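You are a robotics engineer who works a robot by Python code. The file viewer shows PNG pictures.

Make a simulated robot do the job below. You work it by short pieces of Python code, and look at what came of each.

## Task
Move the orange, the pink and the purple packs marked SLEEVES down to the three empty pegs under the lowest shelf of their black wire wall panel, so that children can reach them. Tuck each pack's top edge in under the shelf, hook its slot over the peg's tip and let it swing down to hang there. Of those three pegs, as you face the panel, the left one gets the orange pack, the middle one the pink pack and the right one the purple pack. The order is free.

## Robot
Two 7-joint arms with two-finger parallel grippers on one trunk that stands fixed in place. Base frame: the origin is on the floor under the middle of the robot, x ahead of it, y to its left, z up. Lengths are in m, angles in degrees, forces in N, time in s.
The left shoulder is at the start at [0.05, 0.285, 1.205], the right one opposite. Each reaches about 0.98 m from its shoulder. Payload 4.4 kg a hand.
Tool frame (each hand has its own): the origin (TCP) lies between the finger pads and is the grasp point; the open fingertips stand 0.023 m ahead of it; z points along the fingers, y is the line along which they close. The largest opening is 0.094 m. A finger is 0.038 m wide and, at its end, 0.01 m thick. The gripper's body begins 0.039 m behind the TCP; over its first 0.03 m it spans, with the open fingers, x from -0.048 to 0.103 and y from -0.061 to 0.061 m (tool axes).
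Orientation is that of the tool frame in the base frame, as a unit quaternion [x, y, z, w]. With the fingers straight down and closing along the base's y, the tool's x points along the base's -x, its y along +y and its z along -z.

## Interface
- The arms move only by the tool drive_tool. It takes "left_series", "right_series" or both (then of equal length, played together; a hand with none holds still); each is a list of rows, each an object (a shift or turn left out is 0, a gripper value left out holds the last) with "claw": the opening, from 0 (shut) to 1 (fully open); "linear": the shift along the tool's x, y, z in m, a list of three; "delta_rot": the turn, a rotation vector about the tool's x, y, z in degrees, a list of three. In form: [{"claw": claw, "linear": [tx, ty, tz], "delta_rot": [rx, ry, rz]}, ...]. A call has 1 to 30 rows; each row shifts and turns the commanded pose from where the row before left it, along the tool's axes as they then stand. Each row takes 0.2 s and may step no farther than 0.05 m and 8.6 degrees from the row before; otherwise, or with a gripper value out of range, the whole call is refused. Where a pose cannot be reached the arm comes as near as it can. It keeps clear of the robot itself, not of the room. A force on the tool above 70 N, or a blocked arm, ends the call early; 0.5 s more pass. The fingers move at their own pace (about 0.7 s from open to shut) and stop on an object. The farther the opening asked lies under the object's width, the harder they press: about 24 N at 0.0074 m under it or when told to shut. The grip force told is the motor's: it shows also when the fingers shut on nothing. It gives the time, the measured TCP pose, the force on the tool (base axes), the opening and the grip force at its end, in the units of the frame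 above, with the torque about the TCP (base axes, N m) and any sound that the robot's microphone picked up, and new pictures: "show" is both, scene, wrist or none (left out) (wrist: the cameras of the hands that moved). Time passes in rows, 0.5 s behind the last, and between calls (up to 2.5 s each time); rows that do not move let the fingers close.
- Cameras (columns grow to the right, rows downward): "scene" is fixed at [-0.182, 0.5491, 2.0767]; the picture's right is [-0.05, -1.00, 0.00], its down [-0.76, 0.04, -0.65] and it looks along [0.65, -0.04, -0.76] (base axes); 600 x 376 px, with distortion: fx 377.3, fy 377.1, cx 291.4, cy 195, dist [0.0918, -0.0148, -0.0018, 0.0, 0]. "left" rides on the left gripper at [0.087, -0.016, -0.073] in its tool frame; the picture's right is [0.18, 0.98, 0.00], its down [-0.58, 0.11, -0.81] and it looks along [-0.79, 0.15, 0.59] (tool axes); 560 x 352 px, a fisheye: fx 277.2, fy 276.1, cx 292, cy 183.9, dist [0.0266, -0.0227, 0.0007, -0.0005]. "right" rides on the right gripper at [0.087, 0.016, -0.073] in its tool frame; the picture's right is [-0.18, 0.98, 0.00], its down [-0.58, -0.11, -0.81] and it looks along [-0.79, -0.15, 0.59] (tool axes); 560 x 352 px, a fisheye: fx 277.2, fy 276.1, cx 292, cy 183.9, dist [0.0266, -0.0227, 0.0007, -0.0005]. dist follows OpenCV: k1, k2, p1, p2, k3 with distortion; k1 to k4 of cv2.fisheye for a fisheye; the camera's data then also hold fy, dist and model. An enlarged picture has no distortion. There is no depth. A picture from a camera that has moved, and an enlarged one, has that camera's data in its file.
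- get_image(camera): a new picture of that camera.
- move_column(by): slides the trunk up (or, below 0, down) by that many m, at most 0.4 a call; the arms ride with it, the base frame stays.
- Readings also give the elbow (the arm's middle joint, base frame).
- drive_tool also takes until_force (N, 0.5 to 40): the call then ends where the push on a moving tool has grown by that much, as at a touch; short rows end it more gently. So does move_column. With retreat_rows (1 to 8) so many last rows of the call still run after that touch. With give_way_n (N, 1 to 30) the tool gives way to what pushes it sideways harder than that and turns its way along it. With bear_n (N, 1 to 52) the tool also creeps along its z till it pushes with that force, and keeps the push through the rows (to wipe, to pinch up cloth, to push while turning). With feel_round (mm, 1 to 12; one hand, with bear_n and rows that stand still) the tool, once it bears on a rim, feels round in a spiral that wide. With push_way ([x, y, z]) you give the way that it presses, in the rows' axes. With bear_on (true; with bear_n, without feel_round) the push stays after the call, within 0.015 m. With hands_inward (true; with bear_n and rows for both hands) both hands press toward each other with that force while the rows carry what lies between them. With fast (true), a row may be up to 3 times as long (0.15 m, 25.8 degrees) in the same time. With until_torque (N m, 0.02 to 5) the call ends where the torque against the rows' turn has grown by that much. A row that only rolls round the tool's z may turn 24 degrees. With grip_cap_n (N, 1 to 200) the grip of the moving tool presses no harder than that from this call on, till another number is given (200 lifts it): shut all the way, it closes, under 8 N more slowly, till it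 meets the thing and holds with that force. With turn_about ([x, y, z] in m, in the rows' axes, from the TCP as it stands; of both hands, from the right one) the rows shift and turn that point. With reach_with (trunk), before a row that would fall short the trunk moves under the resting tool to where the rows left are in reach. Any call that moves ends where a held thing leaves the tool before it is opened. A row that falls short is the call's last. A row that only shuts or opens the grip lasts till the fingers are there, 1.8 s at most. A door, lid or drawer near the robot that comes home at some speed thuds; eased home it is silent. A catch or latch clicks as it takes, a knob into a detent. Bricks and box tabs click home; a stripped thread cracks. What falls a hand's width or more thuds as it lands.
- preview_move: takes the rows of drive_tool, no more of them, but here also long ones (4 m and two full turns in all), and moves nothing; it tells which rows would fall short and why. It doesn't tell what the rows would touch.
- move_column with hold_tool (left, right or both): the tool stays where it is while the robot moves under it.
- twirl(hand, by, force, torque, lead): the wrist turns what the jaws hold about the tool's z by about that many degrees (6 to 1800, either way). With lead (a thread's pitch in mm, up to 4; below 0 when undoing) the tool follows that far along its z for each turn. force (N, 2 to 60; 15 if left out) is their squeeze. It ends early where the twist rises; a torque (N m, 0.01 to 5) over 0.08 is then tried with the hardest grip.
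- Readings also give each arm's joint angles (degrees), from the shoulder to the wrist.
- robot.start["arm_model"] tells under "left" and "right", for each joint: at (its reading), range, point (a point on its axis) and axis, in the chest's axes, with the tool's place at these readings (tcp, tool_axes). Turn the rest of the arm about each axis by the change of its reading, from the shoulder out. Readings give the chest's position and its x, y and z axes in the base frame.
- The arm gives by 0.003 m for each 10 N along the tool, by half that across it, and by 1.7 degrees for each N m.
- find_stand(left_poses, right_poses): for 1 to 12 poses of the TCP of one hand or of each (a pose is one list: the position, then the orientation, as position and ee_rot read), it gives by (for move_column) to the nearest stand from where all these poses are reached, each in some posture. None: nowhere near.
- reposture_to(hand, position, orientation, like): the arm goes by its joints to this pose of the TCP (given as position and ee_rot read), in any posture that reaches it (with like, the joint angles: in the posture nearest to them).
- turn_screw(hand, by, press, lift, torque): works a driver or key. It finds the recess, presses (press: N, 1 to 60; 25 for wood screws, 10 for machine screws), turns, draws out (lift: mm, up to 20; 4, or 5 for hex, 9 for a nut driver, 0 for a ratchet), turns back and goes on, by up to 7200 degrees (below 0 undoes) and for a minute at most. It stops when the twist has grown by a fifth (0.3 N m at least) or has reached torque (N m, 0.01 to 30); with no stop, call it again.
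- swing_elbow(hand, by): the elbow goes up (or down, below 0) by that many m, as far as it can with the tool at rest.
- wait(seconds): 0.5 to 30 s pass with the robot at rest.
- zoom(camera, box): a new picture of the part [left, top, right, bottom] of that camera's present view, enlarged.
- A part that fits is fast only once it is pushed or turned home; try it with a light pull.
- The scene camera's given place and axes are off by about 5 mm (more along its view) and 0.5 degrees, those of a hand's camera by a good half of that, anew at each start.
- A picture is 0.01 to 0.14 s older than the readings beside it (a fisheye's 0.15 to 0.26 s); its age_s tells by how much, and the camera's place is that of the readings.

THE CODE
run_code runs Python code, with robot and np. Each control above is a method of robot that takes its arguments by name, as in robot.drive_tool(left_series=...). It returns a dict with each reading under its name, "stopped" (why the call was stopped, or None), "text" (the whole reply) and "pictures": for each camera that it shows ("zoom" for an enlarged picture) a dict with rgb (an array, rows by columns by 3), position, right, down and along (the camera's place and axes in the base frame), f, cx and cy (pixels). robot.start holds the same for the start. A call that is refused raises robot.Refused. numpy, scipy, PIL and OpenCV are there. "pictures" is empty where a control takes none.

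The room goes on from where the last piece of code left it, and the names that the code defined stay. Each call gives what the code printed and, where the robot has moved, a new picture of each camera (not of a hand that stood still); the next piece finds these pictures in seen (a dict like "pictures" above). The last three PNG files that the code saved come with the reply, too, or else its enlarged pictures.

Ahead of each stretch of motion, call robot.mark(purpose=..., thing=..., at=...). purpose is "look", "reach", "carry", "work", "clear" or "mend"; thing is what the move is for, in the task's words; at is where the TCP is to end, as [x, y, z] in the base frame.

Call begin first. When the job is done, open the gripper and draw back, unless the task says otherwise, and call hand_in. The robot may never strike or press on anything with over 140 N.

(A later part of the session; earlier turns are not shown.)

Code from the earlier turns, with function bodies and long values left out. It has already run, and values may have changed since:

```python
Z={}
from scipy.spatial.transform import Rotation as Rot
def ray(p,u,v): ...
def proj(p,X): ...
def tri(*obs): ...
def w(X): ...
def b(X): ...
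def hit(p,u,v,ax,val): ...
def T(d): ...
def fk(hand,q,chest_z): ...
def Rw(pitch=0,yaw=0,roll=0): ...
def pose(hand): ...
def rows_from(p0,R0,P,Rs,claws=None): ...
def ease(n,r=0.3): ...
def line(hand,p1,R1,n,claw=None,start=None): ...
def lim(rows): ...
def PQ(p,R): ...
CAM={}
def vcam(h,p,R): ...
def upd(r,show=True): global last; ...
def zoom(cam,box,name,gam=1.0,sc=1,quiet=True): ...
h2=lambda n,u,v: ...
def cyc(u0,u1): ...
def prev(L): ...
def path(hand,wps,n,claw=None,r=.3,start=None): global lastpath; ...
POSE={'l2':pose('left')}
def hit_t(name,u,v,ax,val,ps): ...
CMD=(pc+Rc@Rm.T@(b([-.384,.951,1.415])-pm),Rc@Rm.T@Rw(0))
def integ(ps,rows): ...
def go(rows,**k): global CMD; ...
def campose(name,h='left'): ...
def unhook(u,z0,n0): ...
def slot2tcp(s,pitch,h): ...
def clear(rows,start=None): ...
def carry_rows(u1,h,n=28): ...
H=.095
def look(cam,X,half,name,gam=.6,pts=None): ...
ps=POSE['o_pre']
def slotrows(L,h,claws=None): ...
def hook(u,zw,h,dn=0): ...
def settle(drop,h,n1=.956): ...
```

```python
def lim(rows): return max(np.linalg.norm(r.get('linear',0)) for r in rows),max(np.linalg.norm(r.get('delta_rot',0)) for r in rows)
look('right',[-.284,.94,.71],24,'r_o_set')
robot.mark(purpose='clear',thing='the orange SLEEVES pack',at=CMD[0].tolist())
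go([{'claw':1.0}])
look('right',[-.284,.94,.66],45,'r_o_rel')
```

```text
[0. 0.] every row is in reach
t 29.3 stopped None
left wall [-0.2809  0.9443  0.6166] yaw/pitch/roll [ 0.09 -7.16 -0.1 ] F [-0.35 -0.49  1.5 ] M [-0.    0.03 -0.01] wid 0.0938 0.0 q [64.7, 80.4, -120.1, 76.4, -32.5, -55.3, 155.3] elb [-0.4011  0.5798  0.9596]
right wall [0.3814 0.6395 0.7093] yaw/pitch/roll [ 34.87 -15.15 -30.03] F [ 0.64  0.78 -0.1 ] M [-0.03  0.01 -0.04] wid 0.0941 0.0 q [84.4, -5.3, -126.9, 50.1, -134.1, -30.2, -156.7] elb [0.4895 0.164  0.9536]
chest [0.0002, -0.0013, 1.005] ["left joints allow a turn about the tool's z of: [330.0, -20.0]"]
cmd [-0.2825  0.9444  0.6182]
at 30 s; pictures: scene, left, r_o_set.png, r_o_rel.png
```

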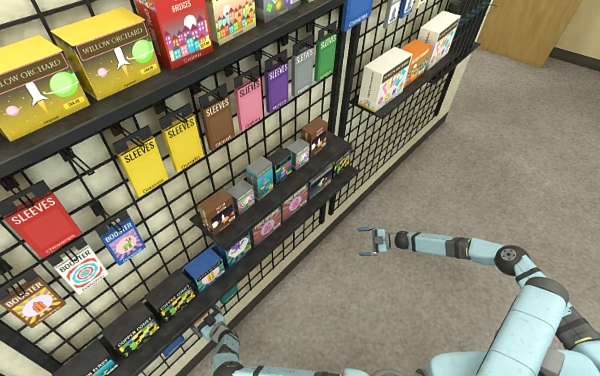

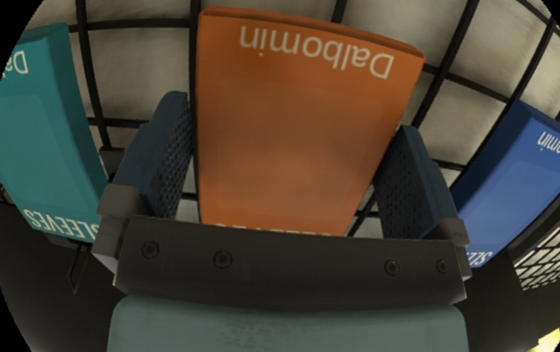

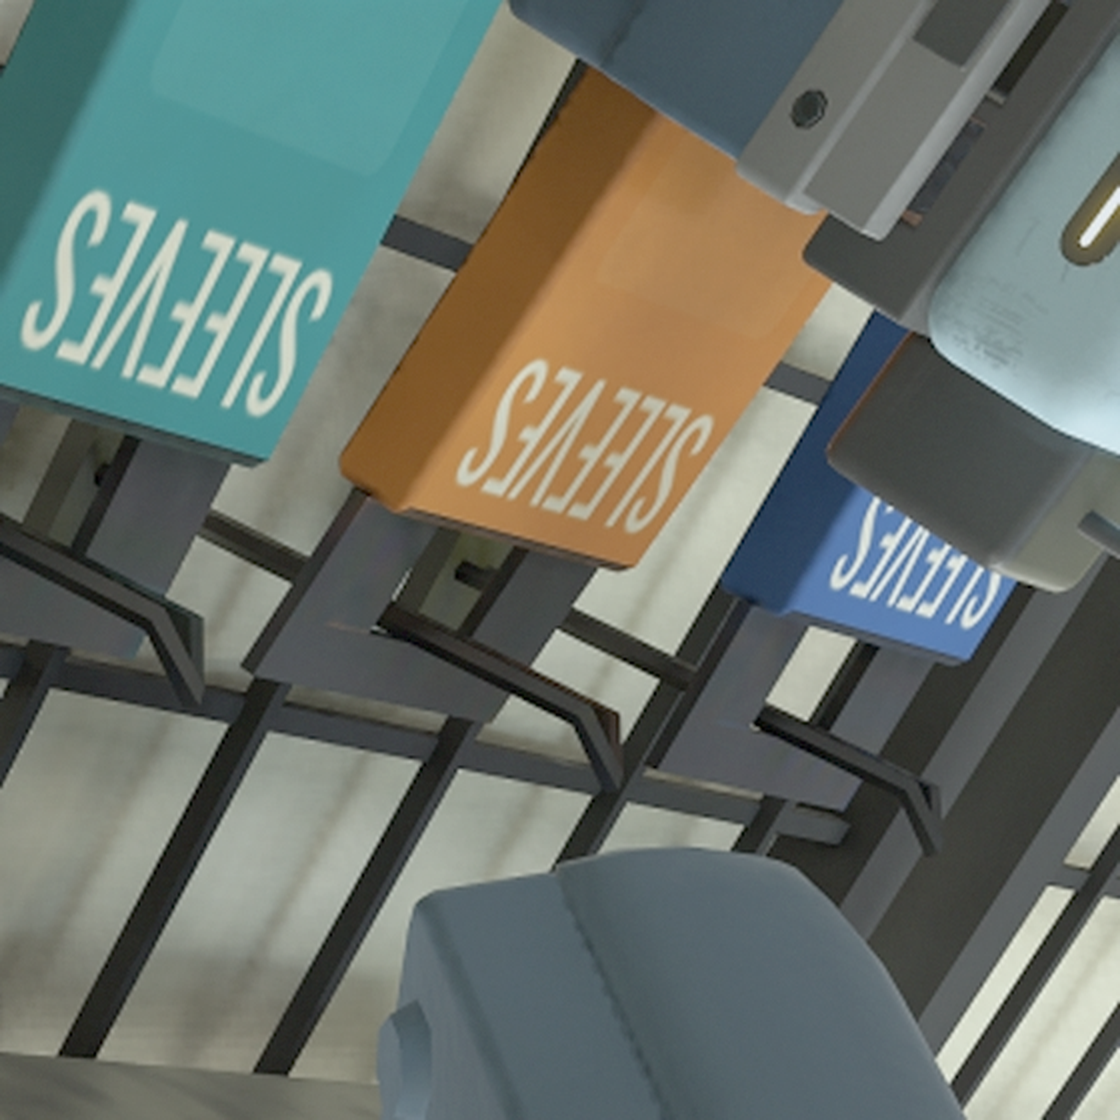

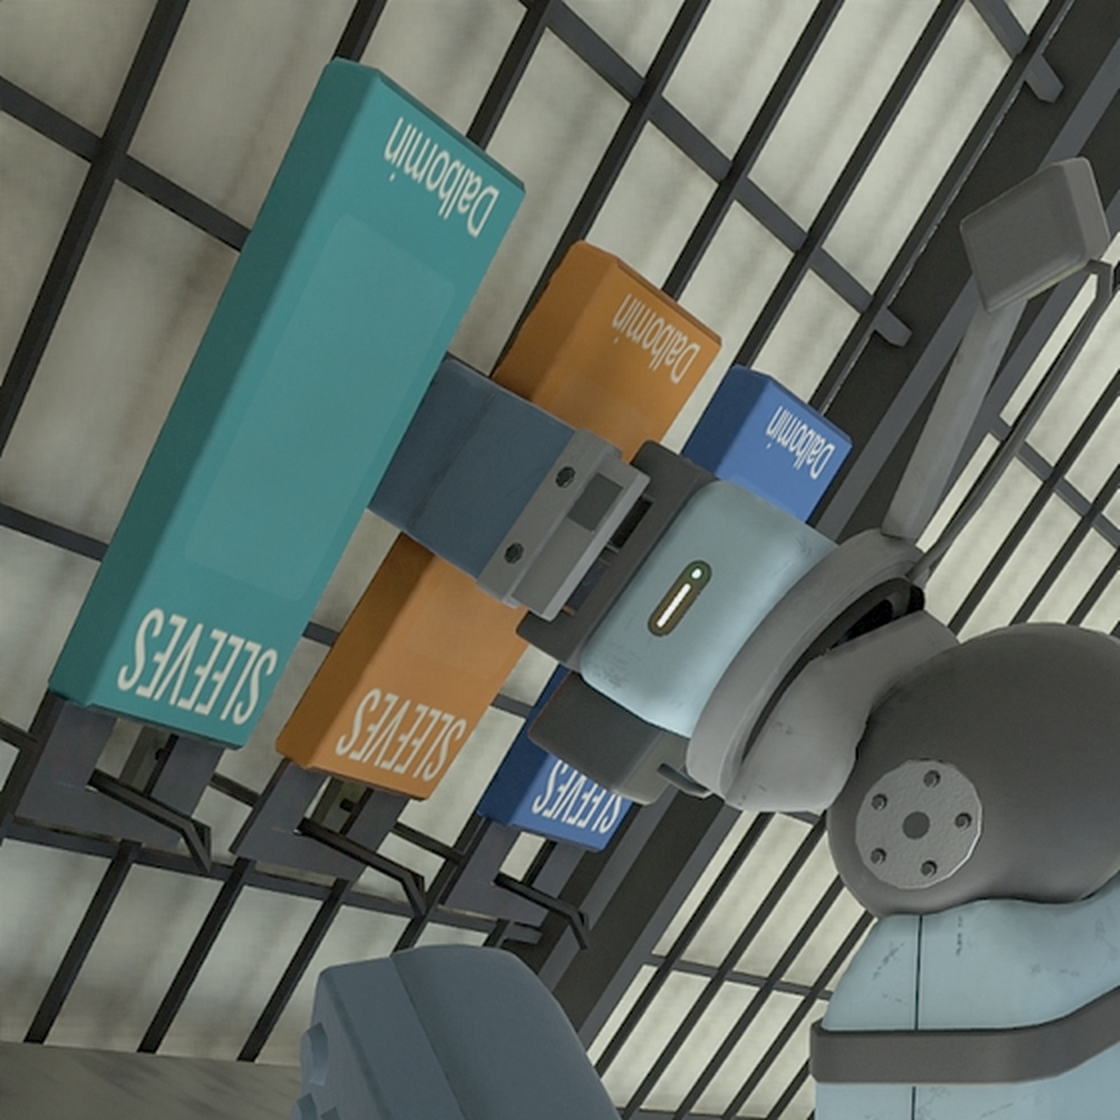

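```python
def up_rows(u0,n=30,z=1.415):
    p0=w(CMD[0])
    return path('left',[([p0[0],.80,p0[2]],Rw(-7)),([p0[0],.66,p0[2]+.03],Rw(-7)),([(p0[0]+u0)/2,.74,1.05],Rw(-4)),([u0,.72,z-.03],Rw(0)),([u0,.78,z],Rw(0)),([u0,.875,z],Rw(0))],n,1,r=.22,start=CMD)
rows=up_rows(.076);clear(rows);print(lastpath[:9]);print(robot.preview_move(left_series=rows)['text'])
def prev(L): print(robot.preview_move(left_series=rows_from(*CMD,[b(x) for x,_ in L],[Rw(a) for _,a in L]))['text'])
def cyc(ua,u0,u1):
    return [([ua,.8,.65],-7),([(ua+u0)/2,.73,1.0],-4),([u0,.78,1.38],0),([u0,.953,1.415],0),([u0,.87,1.438],0),([u0,.79,1.33],-1),([(u0+u1)/2,.745,1.0],-10),([u1,.75,.71],-18),([u1,.853,.643],-20),([u1,.915,.628],-17),([u1,.945,.618],-7)]
prev(cyc(-.283,.076,0)+cyc(0,.191,.14)[:5])
prev(cyc(-.283,.191,.14)+cyc(.14,.076,0)[:5])
```

```text
{'low': 0.034, 'lowbox': 0.091, 'mid': 0.083, 'midbox': 0.114, 'top': 0.107, 'boost': 0.245} min n 0.731 [0.042 0.361]
[[-0.2825  0.9395  0.6182]
 [-0.2825  0.9248  0.6185]
 [-0.2821  0.9014  0.6202]
 [-0.2804  0.871   0.6257]
 [-0.2755  0.8373  0.6393]
 [-0.266   0.8065  0.6634]
 [-0.2529  0.7828  0.6953]
 [-0.2379  0.7661  0.7305]
 [-0.2218  0.7542  0.7673]]
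every row is in reach
every row is in reach
every row is in reach
at 32 s; pictures: scene
```

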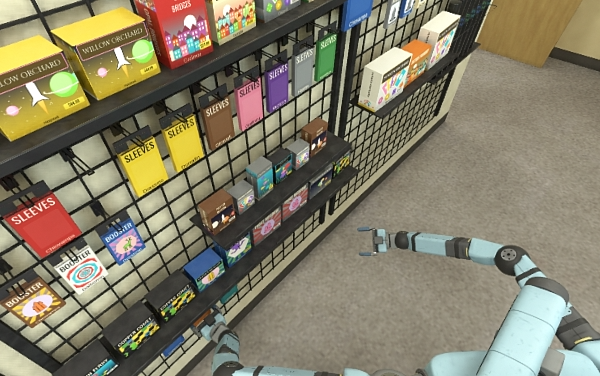

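```python
robot.mark(purpose='reach',thing='the pink SLEEVES pack',at=b([.076,.952,1.415]).tolist())
go(rows)
POSE['pk']=pose('left')
zoom('left',[205,120,340,230],'l_pk_top',.7,2)
zoom('left',[160,0,440,230],'l_pk_all',.8,2)
zoom('right',[240,0,450,150],'r_all2',.6,1)
print(w(campose('l_pk_all')[0]))
```

```text
[0.042 0.361] every row is in reach
t 38.1 stopped None
left wall [0.0765 0.8751 1.4139] yaw/pitch/roll [-0.18  0.04 -0.11] F [-0.35 -0.07 -0.3 ] M [-0.02  0.05 -0.01] wid 0.0938 0.1 q [113.1, 48.8, -64.1, 75.8, 15.2, -82.0, 44.3] elb [-0.1954  0.64    1.1267]
right wall [0.3813 0.6396 0.7092] yaw/pitch/roll [ 34.87 -15.15 -30.03] F [ 0.49 -0.49 -0.2 ] M [-0.    0.01  0.  ] wid 0.0941 0.1 q [84.3, -5.4, -126.9, 50.1, -134.1, -30.2, -156.7] elb [0.4895 0.164  0.9536]
chest [0.0003, -0.0012, 1.0053] ["left joints allow a turn about the tool's z of: [240.0, -190.0]"]
cmd [0.076 0.875 1.415]
[0.0768 0.8764 1.4141]
at 38 s; pictures: scene, left, l_pk_top.png, l_pk_all.png, r_all2.png
```

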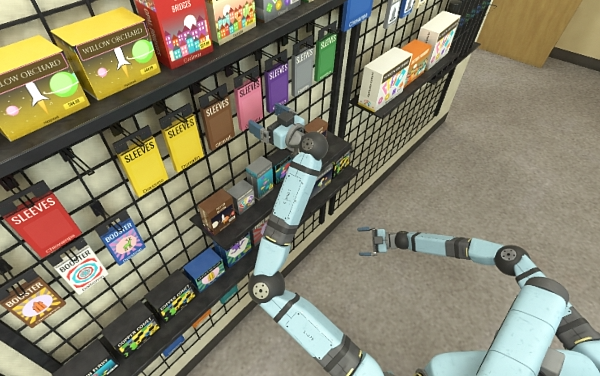

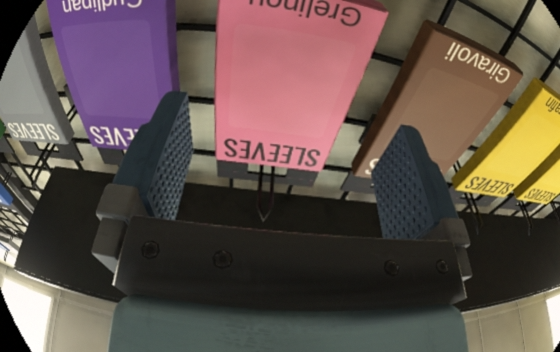

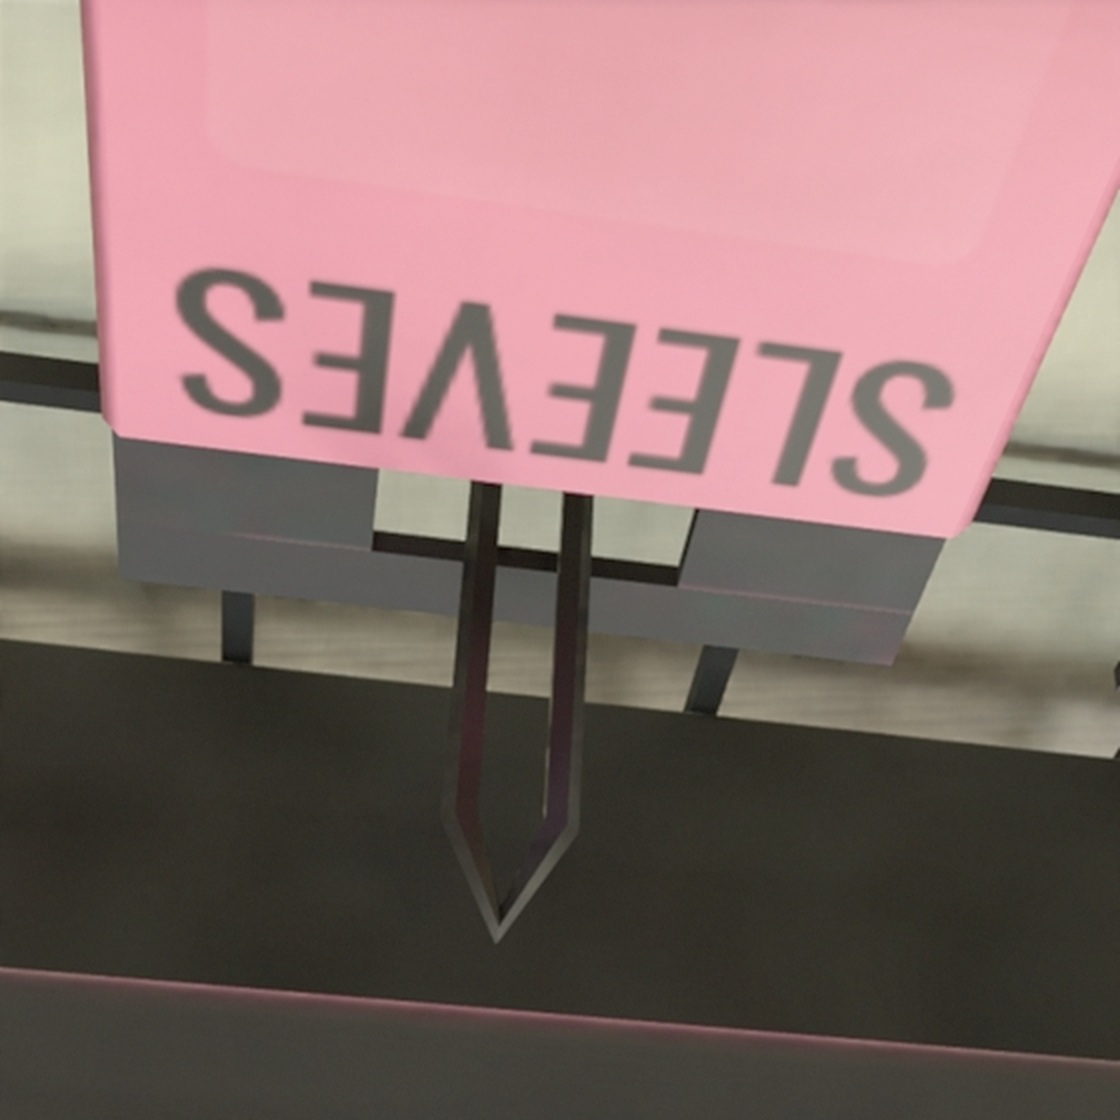

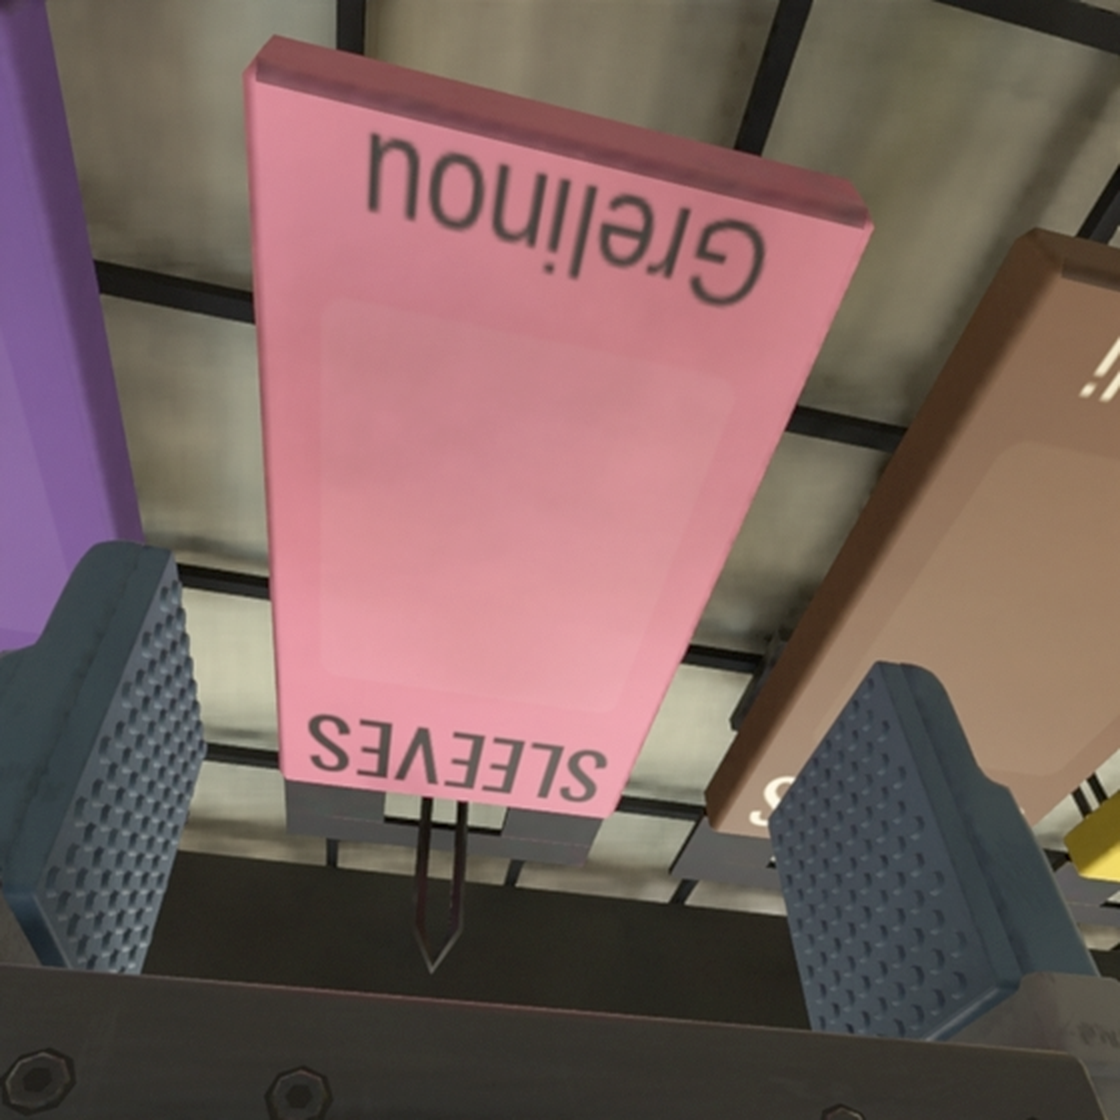

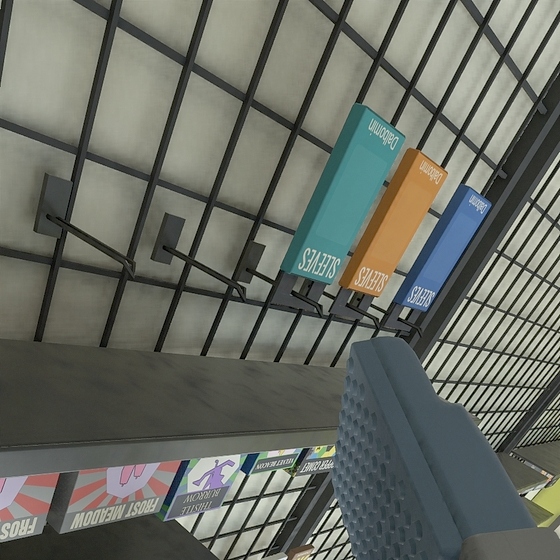

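```python
def grasp(u,z):
    rows=path('left',[([u,.885,z],Rw(0)),([u,.90,z],Rw(0)),([u,.952,z],Rw(0))],7,1,start=CMD)
    go(rows+[{'claw':0.0}],grip_cap_n=16)
grasp(.0765,1.415)
zoom('left',[140,0,470,240],'l_pk_g',.8,2)
zoom('scene',[205,55,305,145],'s_pk_g',.8,2)
```

```text
[0.014 0.   ] every row is in reach
t 40.5 stopped None
left wall [0.0764 0.9524 1.4133] yaw/pitch/roll [-0.1   0.01 -0.18] F [-0.07 -0.78 -0.9 ] M [0.04 0.01 0.03] wid 0.0871 13.2 q [112.8, 44.8, -63.5, 60.3, 13.9, -70.3, 41.6] elb [-0.1666  0.6394  1.1351]
right wall [0.3813 0.6396 0.7092] yaw/pitch/roll [ 34.87 -15.15 -30.03] F [-0.28  1.13  0.5 ] M [-0.01  0.01  0.01] wid 0.0941 0.0 q [84.3, -5.4, -126.9, 50.1, -134.1, -30.2, -156.7] elb [0.4895 0.164  0.9536]
chest [0.0003, -0.0012, 1.0053] ["left joints allow a turn about the tool's z of: [240.0, -180.0]"]
cmd [0.0765 0.952  1.415 ]
at 41 s; pictures: scene, left, l_pk_g.png, s_pk_g.png
```

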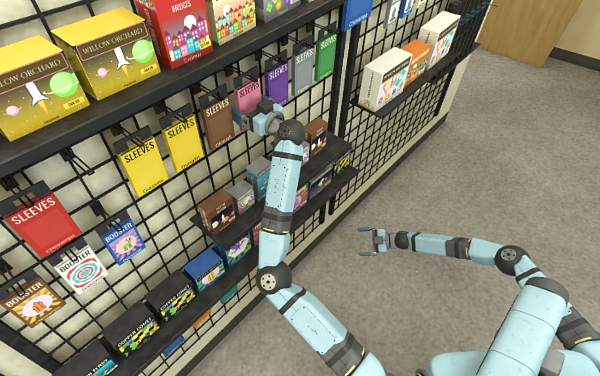

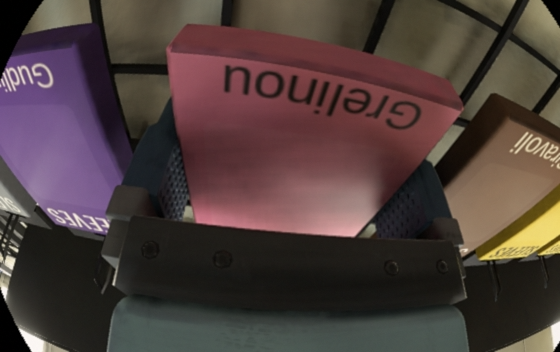

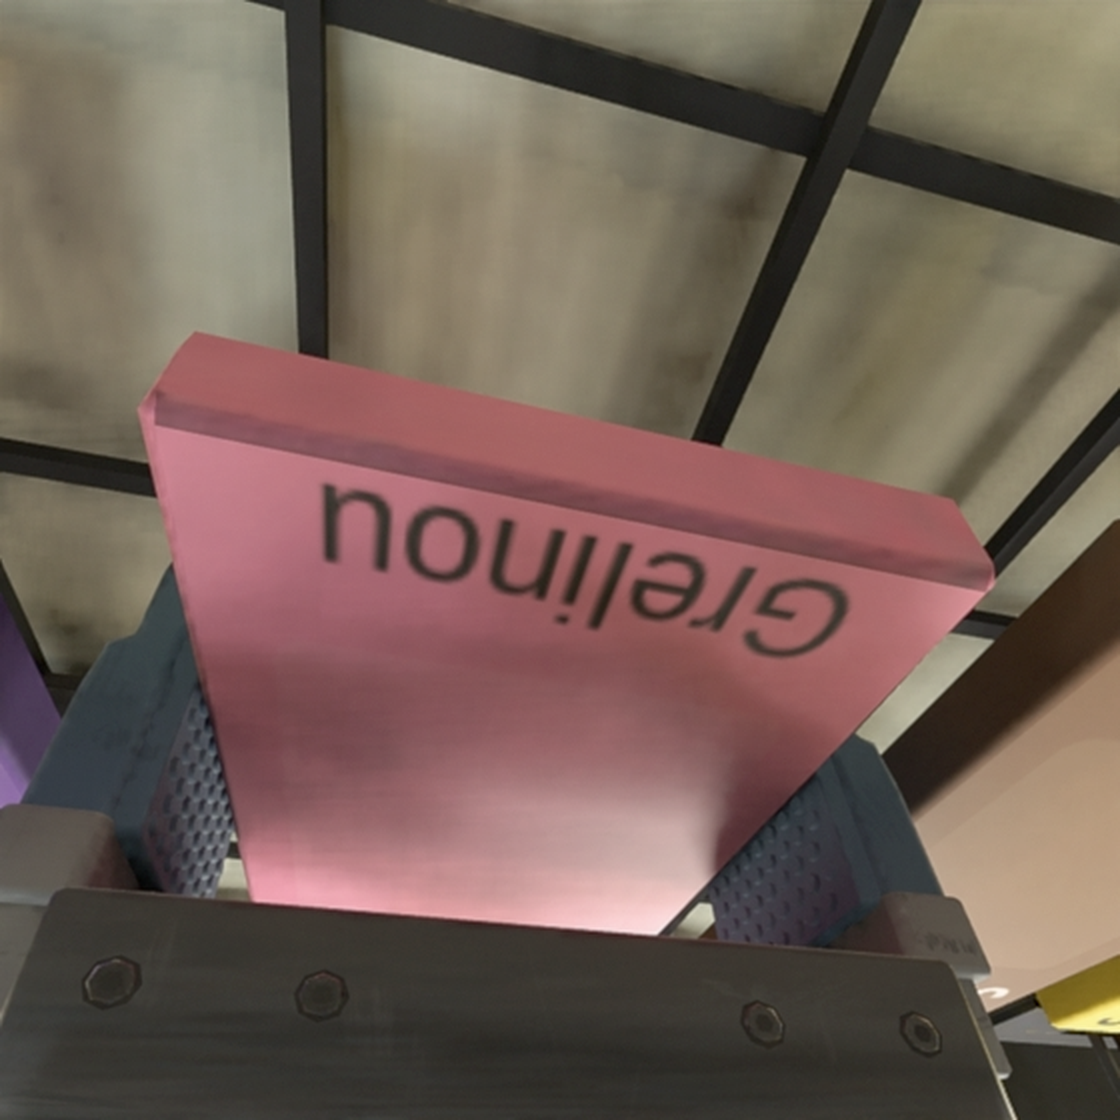

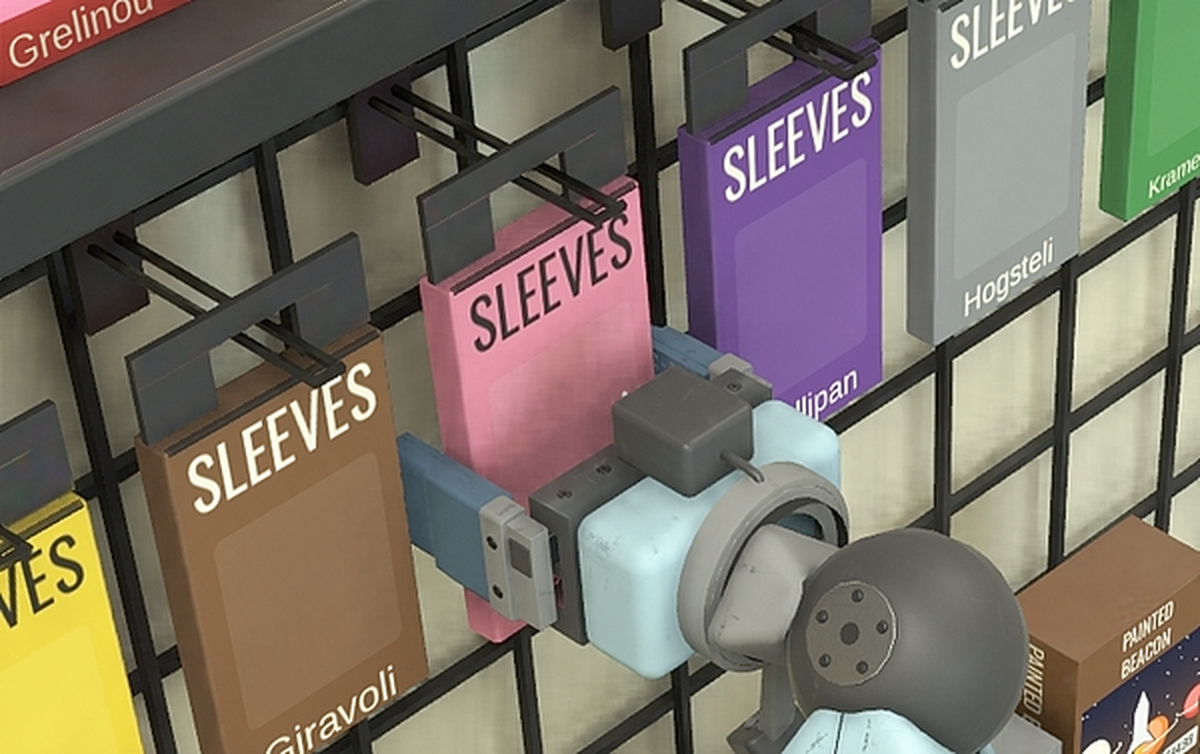

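```python
from scipy.optimize import least_squares
def tray(name,u,v):
    p=Z[name];_,u,v=h2(name,u,v);d=CAM['left']['R']@np.array([(u-p['cx'])/p['f'],(v-p['cy'])/p['f'],1]);return d/np.linalg.norm(d)
def inhand(name,cR,cL,eR,eL):
    o=np.array([.087,-.016,-.073])
    def f(x):
        R=Rot.from_rotvec(x[3:]).as_matrix();res=[]
        for c,e,y in((cR,eR,-.0436),(cL,eL,.0436)):
            P=x[:3]+R@[0,y,0]-o
            res+=list(np.cross(P,tray(name,*c)))
            nrm=np.cross(P,R[:,0]);res.append(.15*nrm@tray(name,*e)/np.linalg.norm(nrm))
        return res
    s=least_squares(f,[.053,0,-.005,0,0,0],xtol=1e-14,ftol=1e-14,gtol=1e-14);R=Rot.from_rotvec(s.x[3:]).as_matrix()
    print(name,'bottom',s.x[:3],'rot',np.degrees(s.x[3:]),'slot',s.x[:3]+R@[-.148,0,.005])
inhand('l_or_g',(140,381),(984,526),(254,902),(651,934))
inhand('l_pk_g',(137,408),(996,574),(252,902),(657,934))
```

```text
l_or_g bottom [ 0.0546  0.0009 -0.0053] rot [ 1.6555 -0.6073 -0.1226] slot [-0.0935  0.0011 -0.0019]
l_pk_g bottom [ 0.053   0.0012 -0.0096] rot [-0.3992  1.4759  0.4976] slot [-0.0948 -0.     -0.0008]
at 41 s; pictures: none, as the robot has not moved
```

```python
H=.0963
robot.mark(purpose='carry',thing='the pink SLEEVES pack',at=b([0,.945,.618]).tolist())
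ref=Z['l_pk_g']['rgb'].astype(float)
unhook(.0765,1.415,.952)
zoom('left',[140,0,470,240],'l_pk_h',.8,1)
def colmask(a,c): 
    a=a.astype(float);return (a[...,0]>1.35*a[...,1]) if c=='pink' else (a[...,2]>1.35*a[...,1])
m0=colmask(ref,'pink')[150:440,100:420];m1=colmask(Z['l_pk_h']['rgb'],'pink')[150:440,100:420]
d=np.median(np.abs(m0.argmax(0)-m1.argmax(0)));print('edge shift px',d)
assert d<=2
rows=carry_rows(0.0,H);assert clear(rows)>.03
go(rows)
POSE['p_pre']=pose('left')
look('right',[0,.90,.71],30,'r_p_pre')
zoom('left',[0,20,220,260],'l_p_preR',.6,2)
```

```text
[0.013 0.   ] every row is in reach
t 43.0 stopped None
left wall [0.0767 0.8695 1.4364] yaw/pitch/roll [ 0.   -0.09 -0.22] F [ 0.28 -0.42 -1.4 ] M [ 0.02 -0.02 -0.02] wid 0.0873 13.6 q [114.7, 46.7, -62.9, 73.2, 15.0, -82.5, 41.9] elb [-0.1829  0.6346  1.1409]
right wall [0.3813 0.6397 0.709 ] yaw/pitch/roll [ 34.87 -15.15 -30.03] F [-0.21  1.06  0.5 ] M [-0.01 -0.02 -0.03] wid 0.0941 0.1 q [84.3, -5.4, -126.9, 50.1, -134.1, -30.2, -156.7] elb [0.4895 0.164  0.9536]
chest [0.0004, -0.0012, 1.0053] ["left joints allow a turn about the tool's z of: [240.0, -190.0]"]
cmd [0.0765 0.869  1.437 ]
edge shift px 1.0
{'low': 0.043, 'lowbox': 0.098, 'mid': 0.064, 'midbox': 0.092, 'top': 0.085, 'boost': 0.347} min n 0.737 [0.039 1.316]
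[0.039 1.316] every row is in reach
t 48.9 stopped None
left wall [0.0009 0.8528 0.6384] yaw/pitch/roll [ -0.39 -19.68  -0.12] F [-0.35  0.49 -0.6 ] M [-0.01 -0.01  0.02] wid 0.0873 13.6 q [55.9, 67.4, -91.0, 95.3, -6.3, -69.8, 116.5] elb [-0.3286  0.6133  0.9035]
right wall [0.3816 0.6398 0.7091] yaw/pitch/roll [ 34.87 -15.15 -30.03] F [0.71 0.28 0.4 ] M [0.   0.   0.02] wid 0.0941 0.1 q [84.4, -5.3, -126.9, 50.1, -134.1, -30.2, -156.6] elb [0.4912 0.1657 0.9541]
chest [0.0004, -0.0012, 1.0046] ["left joints allow a turn about the tool's z of: [310.0, -60.0]"]
cmd [0.     0.8521 0.6415]
at 49 s; pictures: scene, left, l_pk_h.png, r_p_pre.png, l_p_preR.png
```

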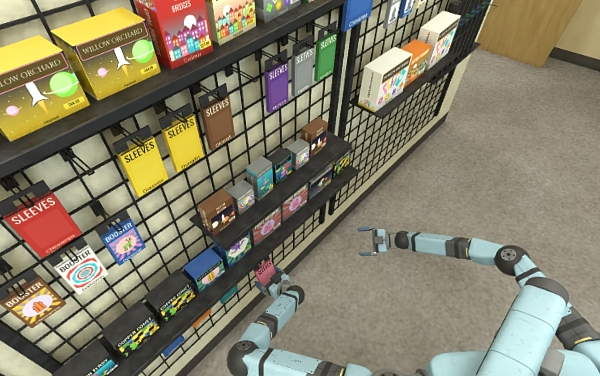

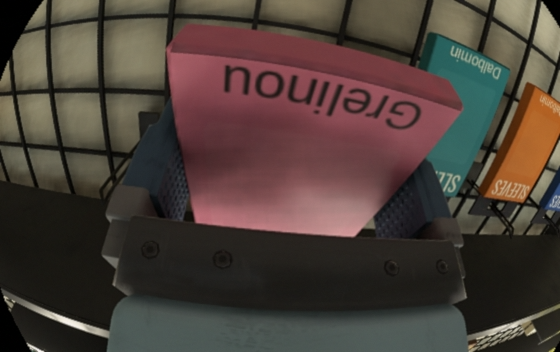

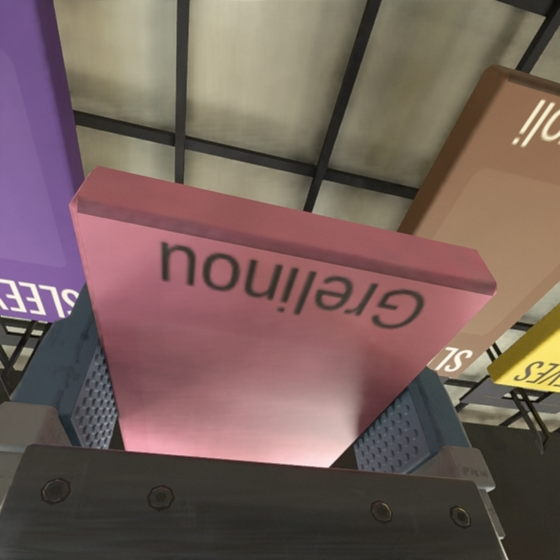

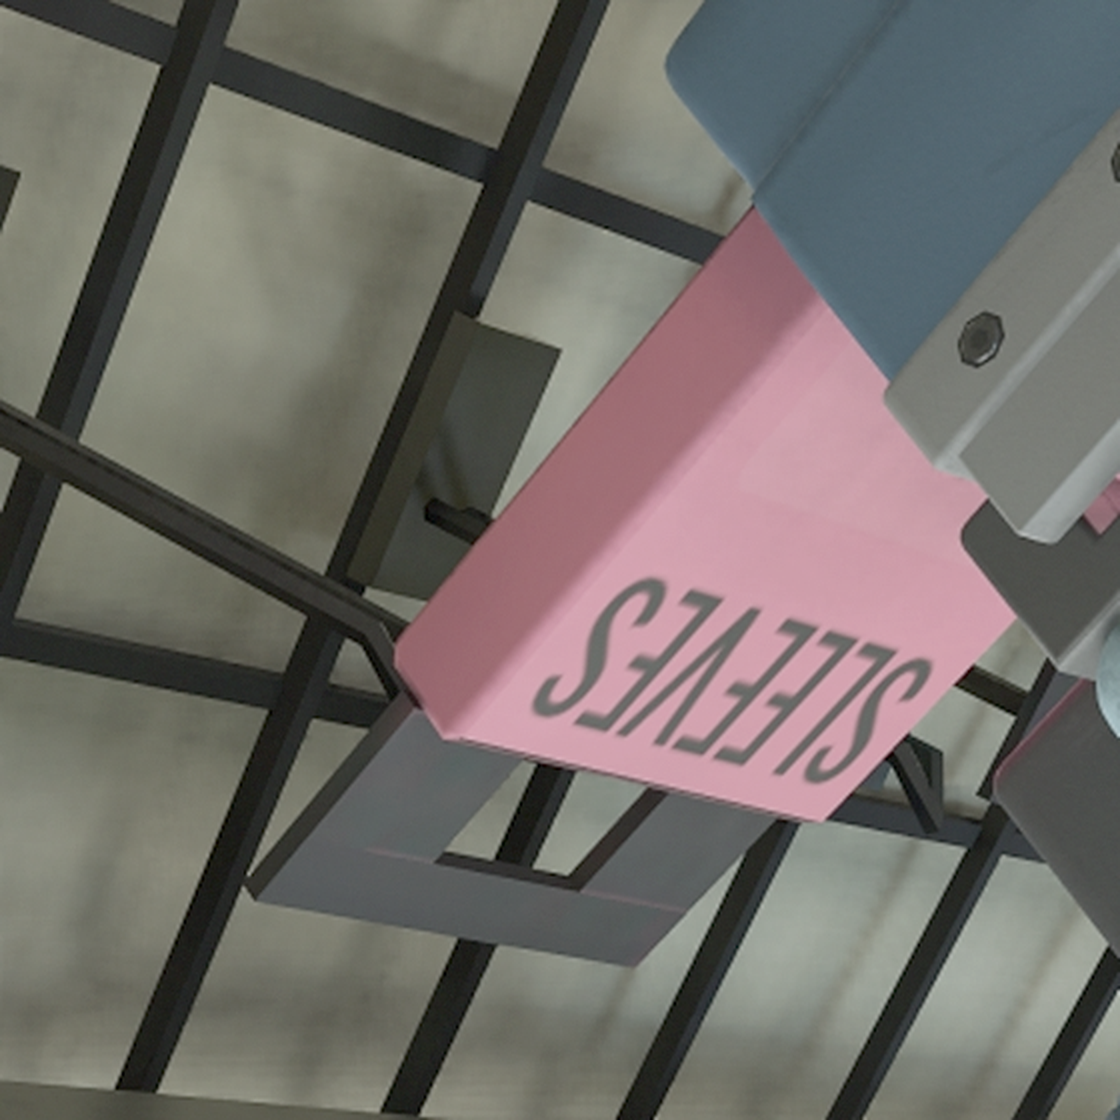

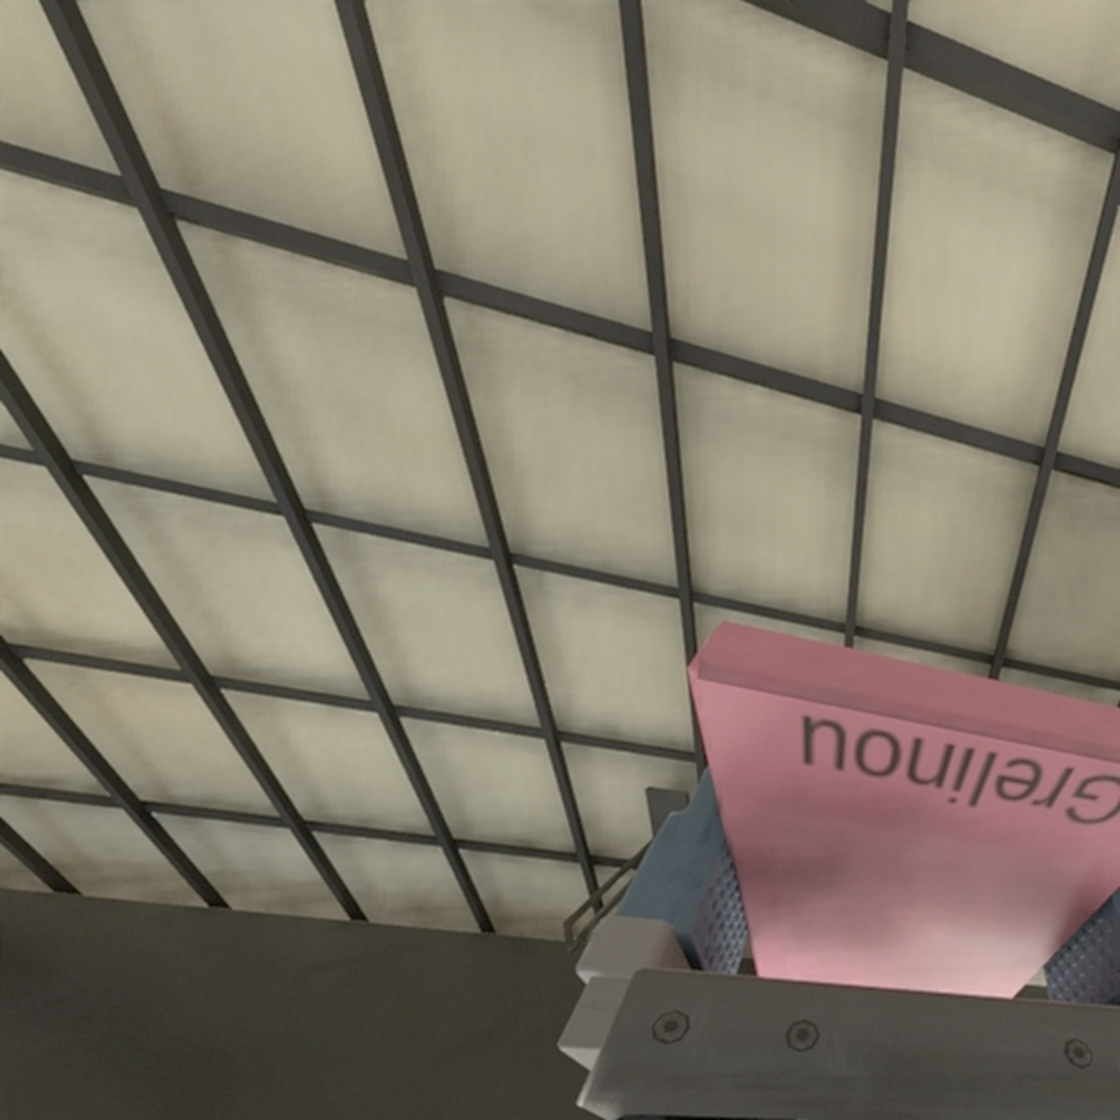

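```python
print('slot top R/L',hit(*h2('r_p_pre',436,863),0,.017),hit(*h2('r_p_pre',581,890),0,-.017))
print('tab top R/L',hit(*h2('r_p_pre',256,899),0,.044),hit(*h2('r_p_pre',634,966),0,-.044))
print('bend',hit(*h2('r_p_pre',366,630),0,.005),'model slot top',w(CMD[0]+CMD[1]@[-H-.01,0,-.0015]))
T({'peg3 tip':(h2('l_p_preR',571,955),h2('r_p3',701,864))})
c=seen['left'];print('teal',hit(c,436,33,1,.945),hit(c,510,69,1,.945),w(campose('l_p_preR')[0]))
```

```text
slot top R/L [0.017  0.8843 0.7371] [-0.017   0.8844  0.7376]
tab top R/L [0.044  0.8885 0.7458] [-0.044   0.8883  0.7476]
bend [0.005  0.9182 0.7195] model slot top [-0.      0.887   0.7419]
peg3 tip [0.1367 0.9109 0.7274] [0.0001, 0.0001]
teal [-0.0978  0.945   0.5623] [-0.1838  0.945   0.5622] [0.0015 0.8551 0.6383]
at 49 s; pictures: none, as the robot has not moved
```

```python
hook(-.0005,.723,H)
look('right',[0,.935,.71],30,'r_p_hook')
```

```text
[0.009 1.   ] every row is in reach
t 52.2 stopped None
left wall [-0.0001  0.9157  0.627 ] yaw/pitch/roll [  0.19 -16.97   0.1 ] F [-0.85  0.14 -2.  ] M [0.04 0.01 0.03] wid 0.0873 13.5 q [56.6, 63.5, -91.1, 82.9, -8.8, -62.8, 118.1] elb [-0.3036  0.6171  0.8915]
right wall [0.3816 0.6398 0.7091] yaw/pitch/roll [ 34.87 -15.15 -30.03] F [ 0.14  0.57 -0.1 ] M [ 0.02  0.02 -0.01] wid 0.0941 0.0 q [84.4, -5.3, -126.9, 50.1, -134.1, -30.2, -156.6] elb [0.4912 0.1657 0.9541]
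chest [0.0004, -0.0011, 1.0046] ["left joints allow a turn about the tool's z of: [310.0, -60.0]"]
cmd [-0.0005  0.9148  0.6274]
at 52 s; pictures: scene, left, r_p_hook.png
```

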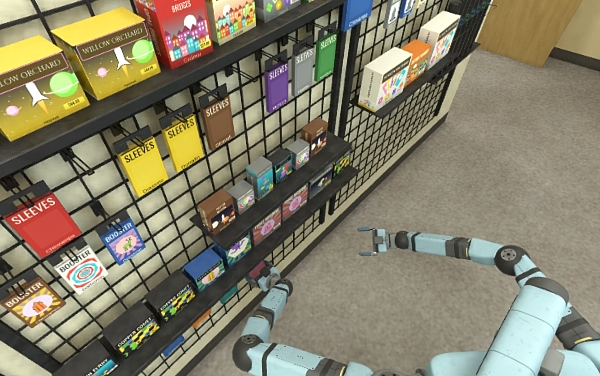

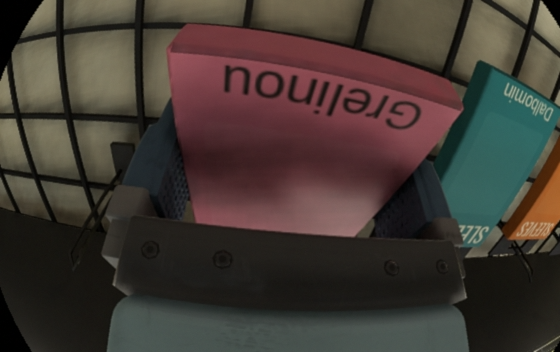

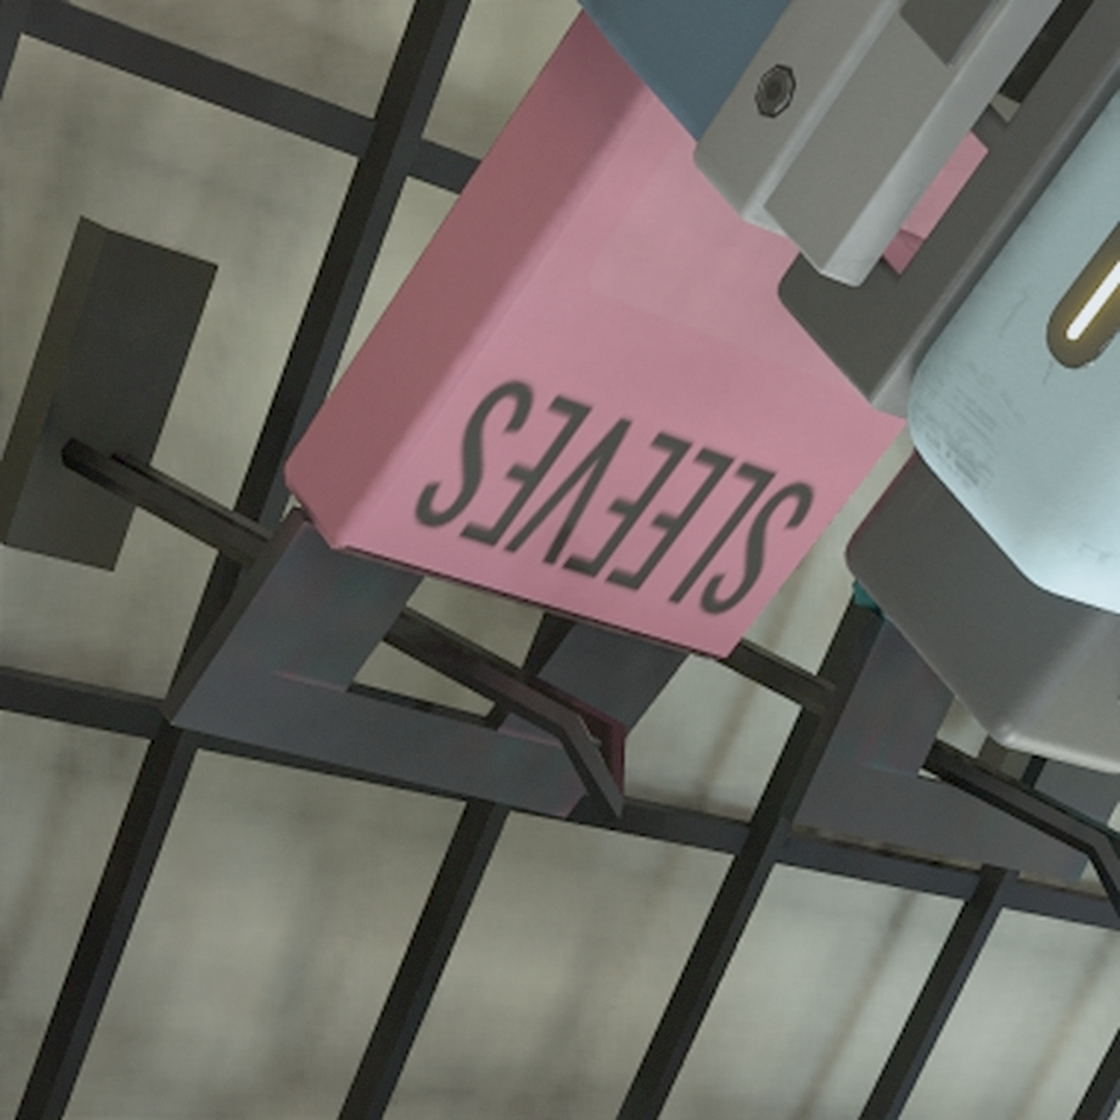

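```python
zt=(hit(*h2('r_p_hook',347,690),0,.0165)[2]+hit(*h2('r_p_hook',497,729),0,-.0175)[2])/2
zb=hit(*h2('r_p_hook',570,730),0,.005)[2]+.0018
gap=zt-zb;print(zt,zb,gap)
assert .004<gap<.010
def settle(drop,h,thing,n1=.956):
    s0=w(CMD[0]+CMD[1]@[-h,0,0]);s=ease(6,.4)
    L=[np.array([s0[0],s0[1]+(n1-s0[1])*k,s0[2]-drop*k**1.6,-17+10*k]) for k in s]
    go(slotrows(L,h))
    robot.mark(purpose='clear',thing=thing,at=CMD[0].tolist())
    go([{'claw':1.0}])
settle(gap-.001,H,'the pink SLEEVES pack')
look('right',[0,.94,.66],60,'r_p_rel')
```

```text
0.7275555141878001 0.7218565894335818 0.005698924754218293
[0.007 2.322] every row is in reach
t 53.8 stopped None
left wall [-0.0019  0.9456  0.619 ] yaw/pitch/roll [-0.02 -7.26 -0.15] F [-0.35  0.21 -1.3 ] M [ 0.   -0.03  0.01] wid 0.0873 13.8 q [54.7, 59.5, -91.0, 74.1, -19.9, -63.7, 125.7] elb [-0.2829  0.6175  0.8728]
right wall [0.3815 0.6397 0.7092] yaw/pitch/roll [ 34.87 -15.15 -30.03] F [ 0.14 -0.85  0.  ] M [-0.01 -0.   -0.04] wid 0.0941 0.1 q [84.4, -5.3, -126.9, 50.1, -134.1, -30.2, -156.6] elb [0.4912 0.1657 0.9541]
chest [0.0003, -0.0011, 1.0046] ["left joints allow a turn about the tool's z of: [320.0, -50.0]"]
cmd [-0.0005  0.9443  0.6192]
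[0. 0.] every row is in reach
t 54.3 stopped None
left wall [-0.0018  0.9457  0.6189] yaw/pitch/roll [-0.03 -6.85  0.2 ] F [-0.35 -0.21  1.  ] M [0.02 0.02 0.01] wid 0.094 0.1 q [54.6, 59.4, -91.0, 74.0, -20.3, -63.9, 125.6] elb [-0.2835  0.6188  0.8699]
right wall [0.3816 0.6396 0.7092] yaw/pitch/roll [ 34.87 -15.15 -30.03] F [-0.21  0.49 -0.7 ] M [ 0.01 -0.01  0.01] wid 0.0941 0.1 q [84.4, -5.3, -126.9, 50.1, -134.1, -30.2, -156.6] elb [0.4912 0.1657 0.9541]
chest [0.0002, -0.0012, 1.0046] ["left joints allow a turn about the tool's z of: [320.0, -50.0]"]
cmd [-0.0005  0.9443  0.6192]
at 55 s; pictures: scene, left, r_p_rel.png
```

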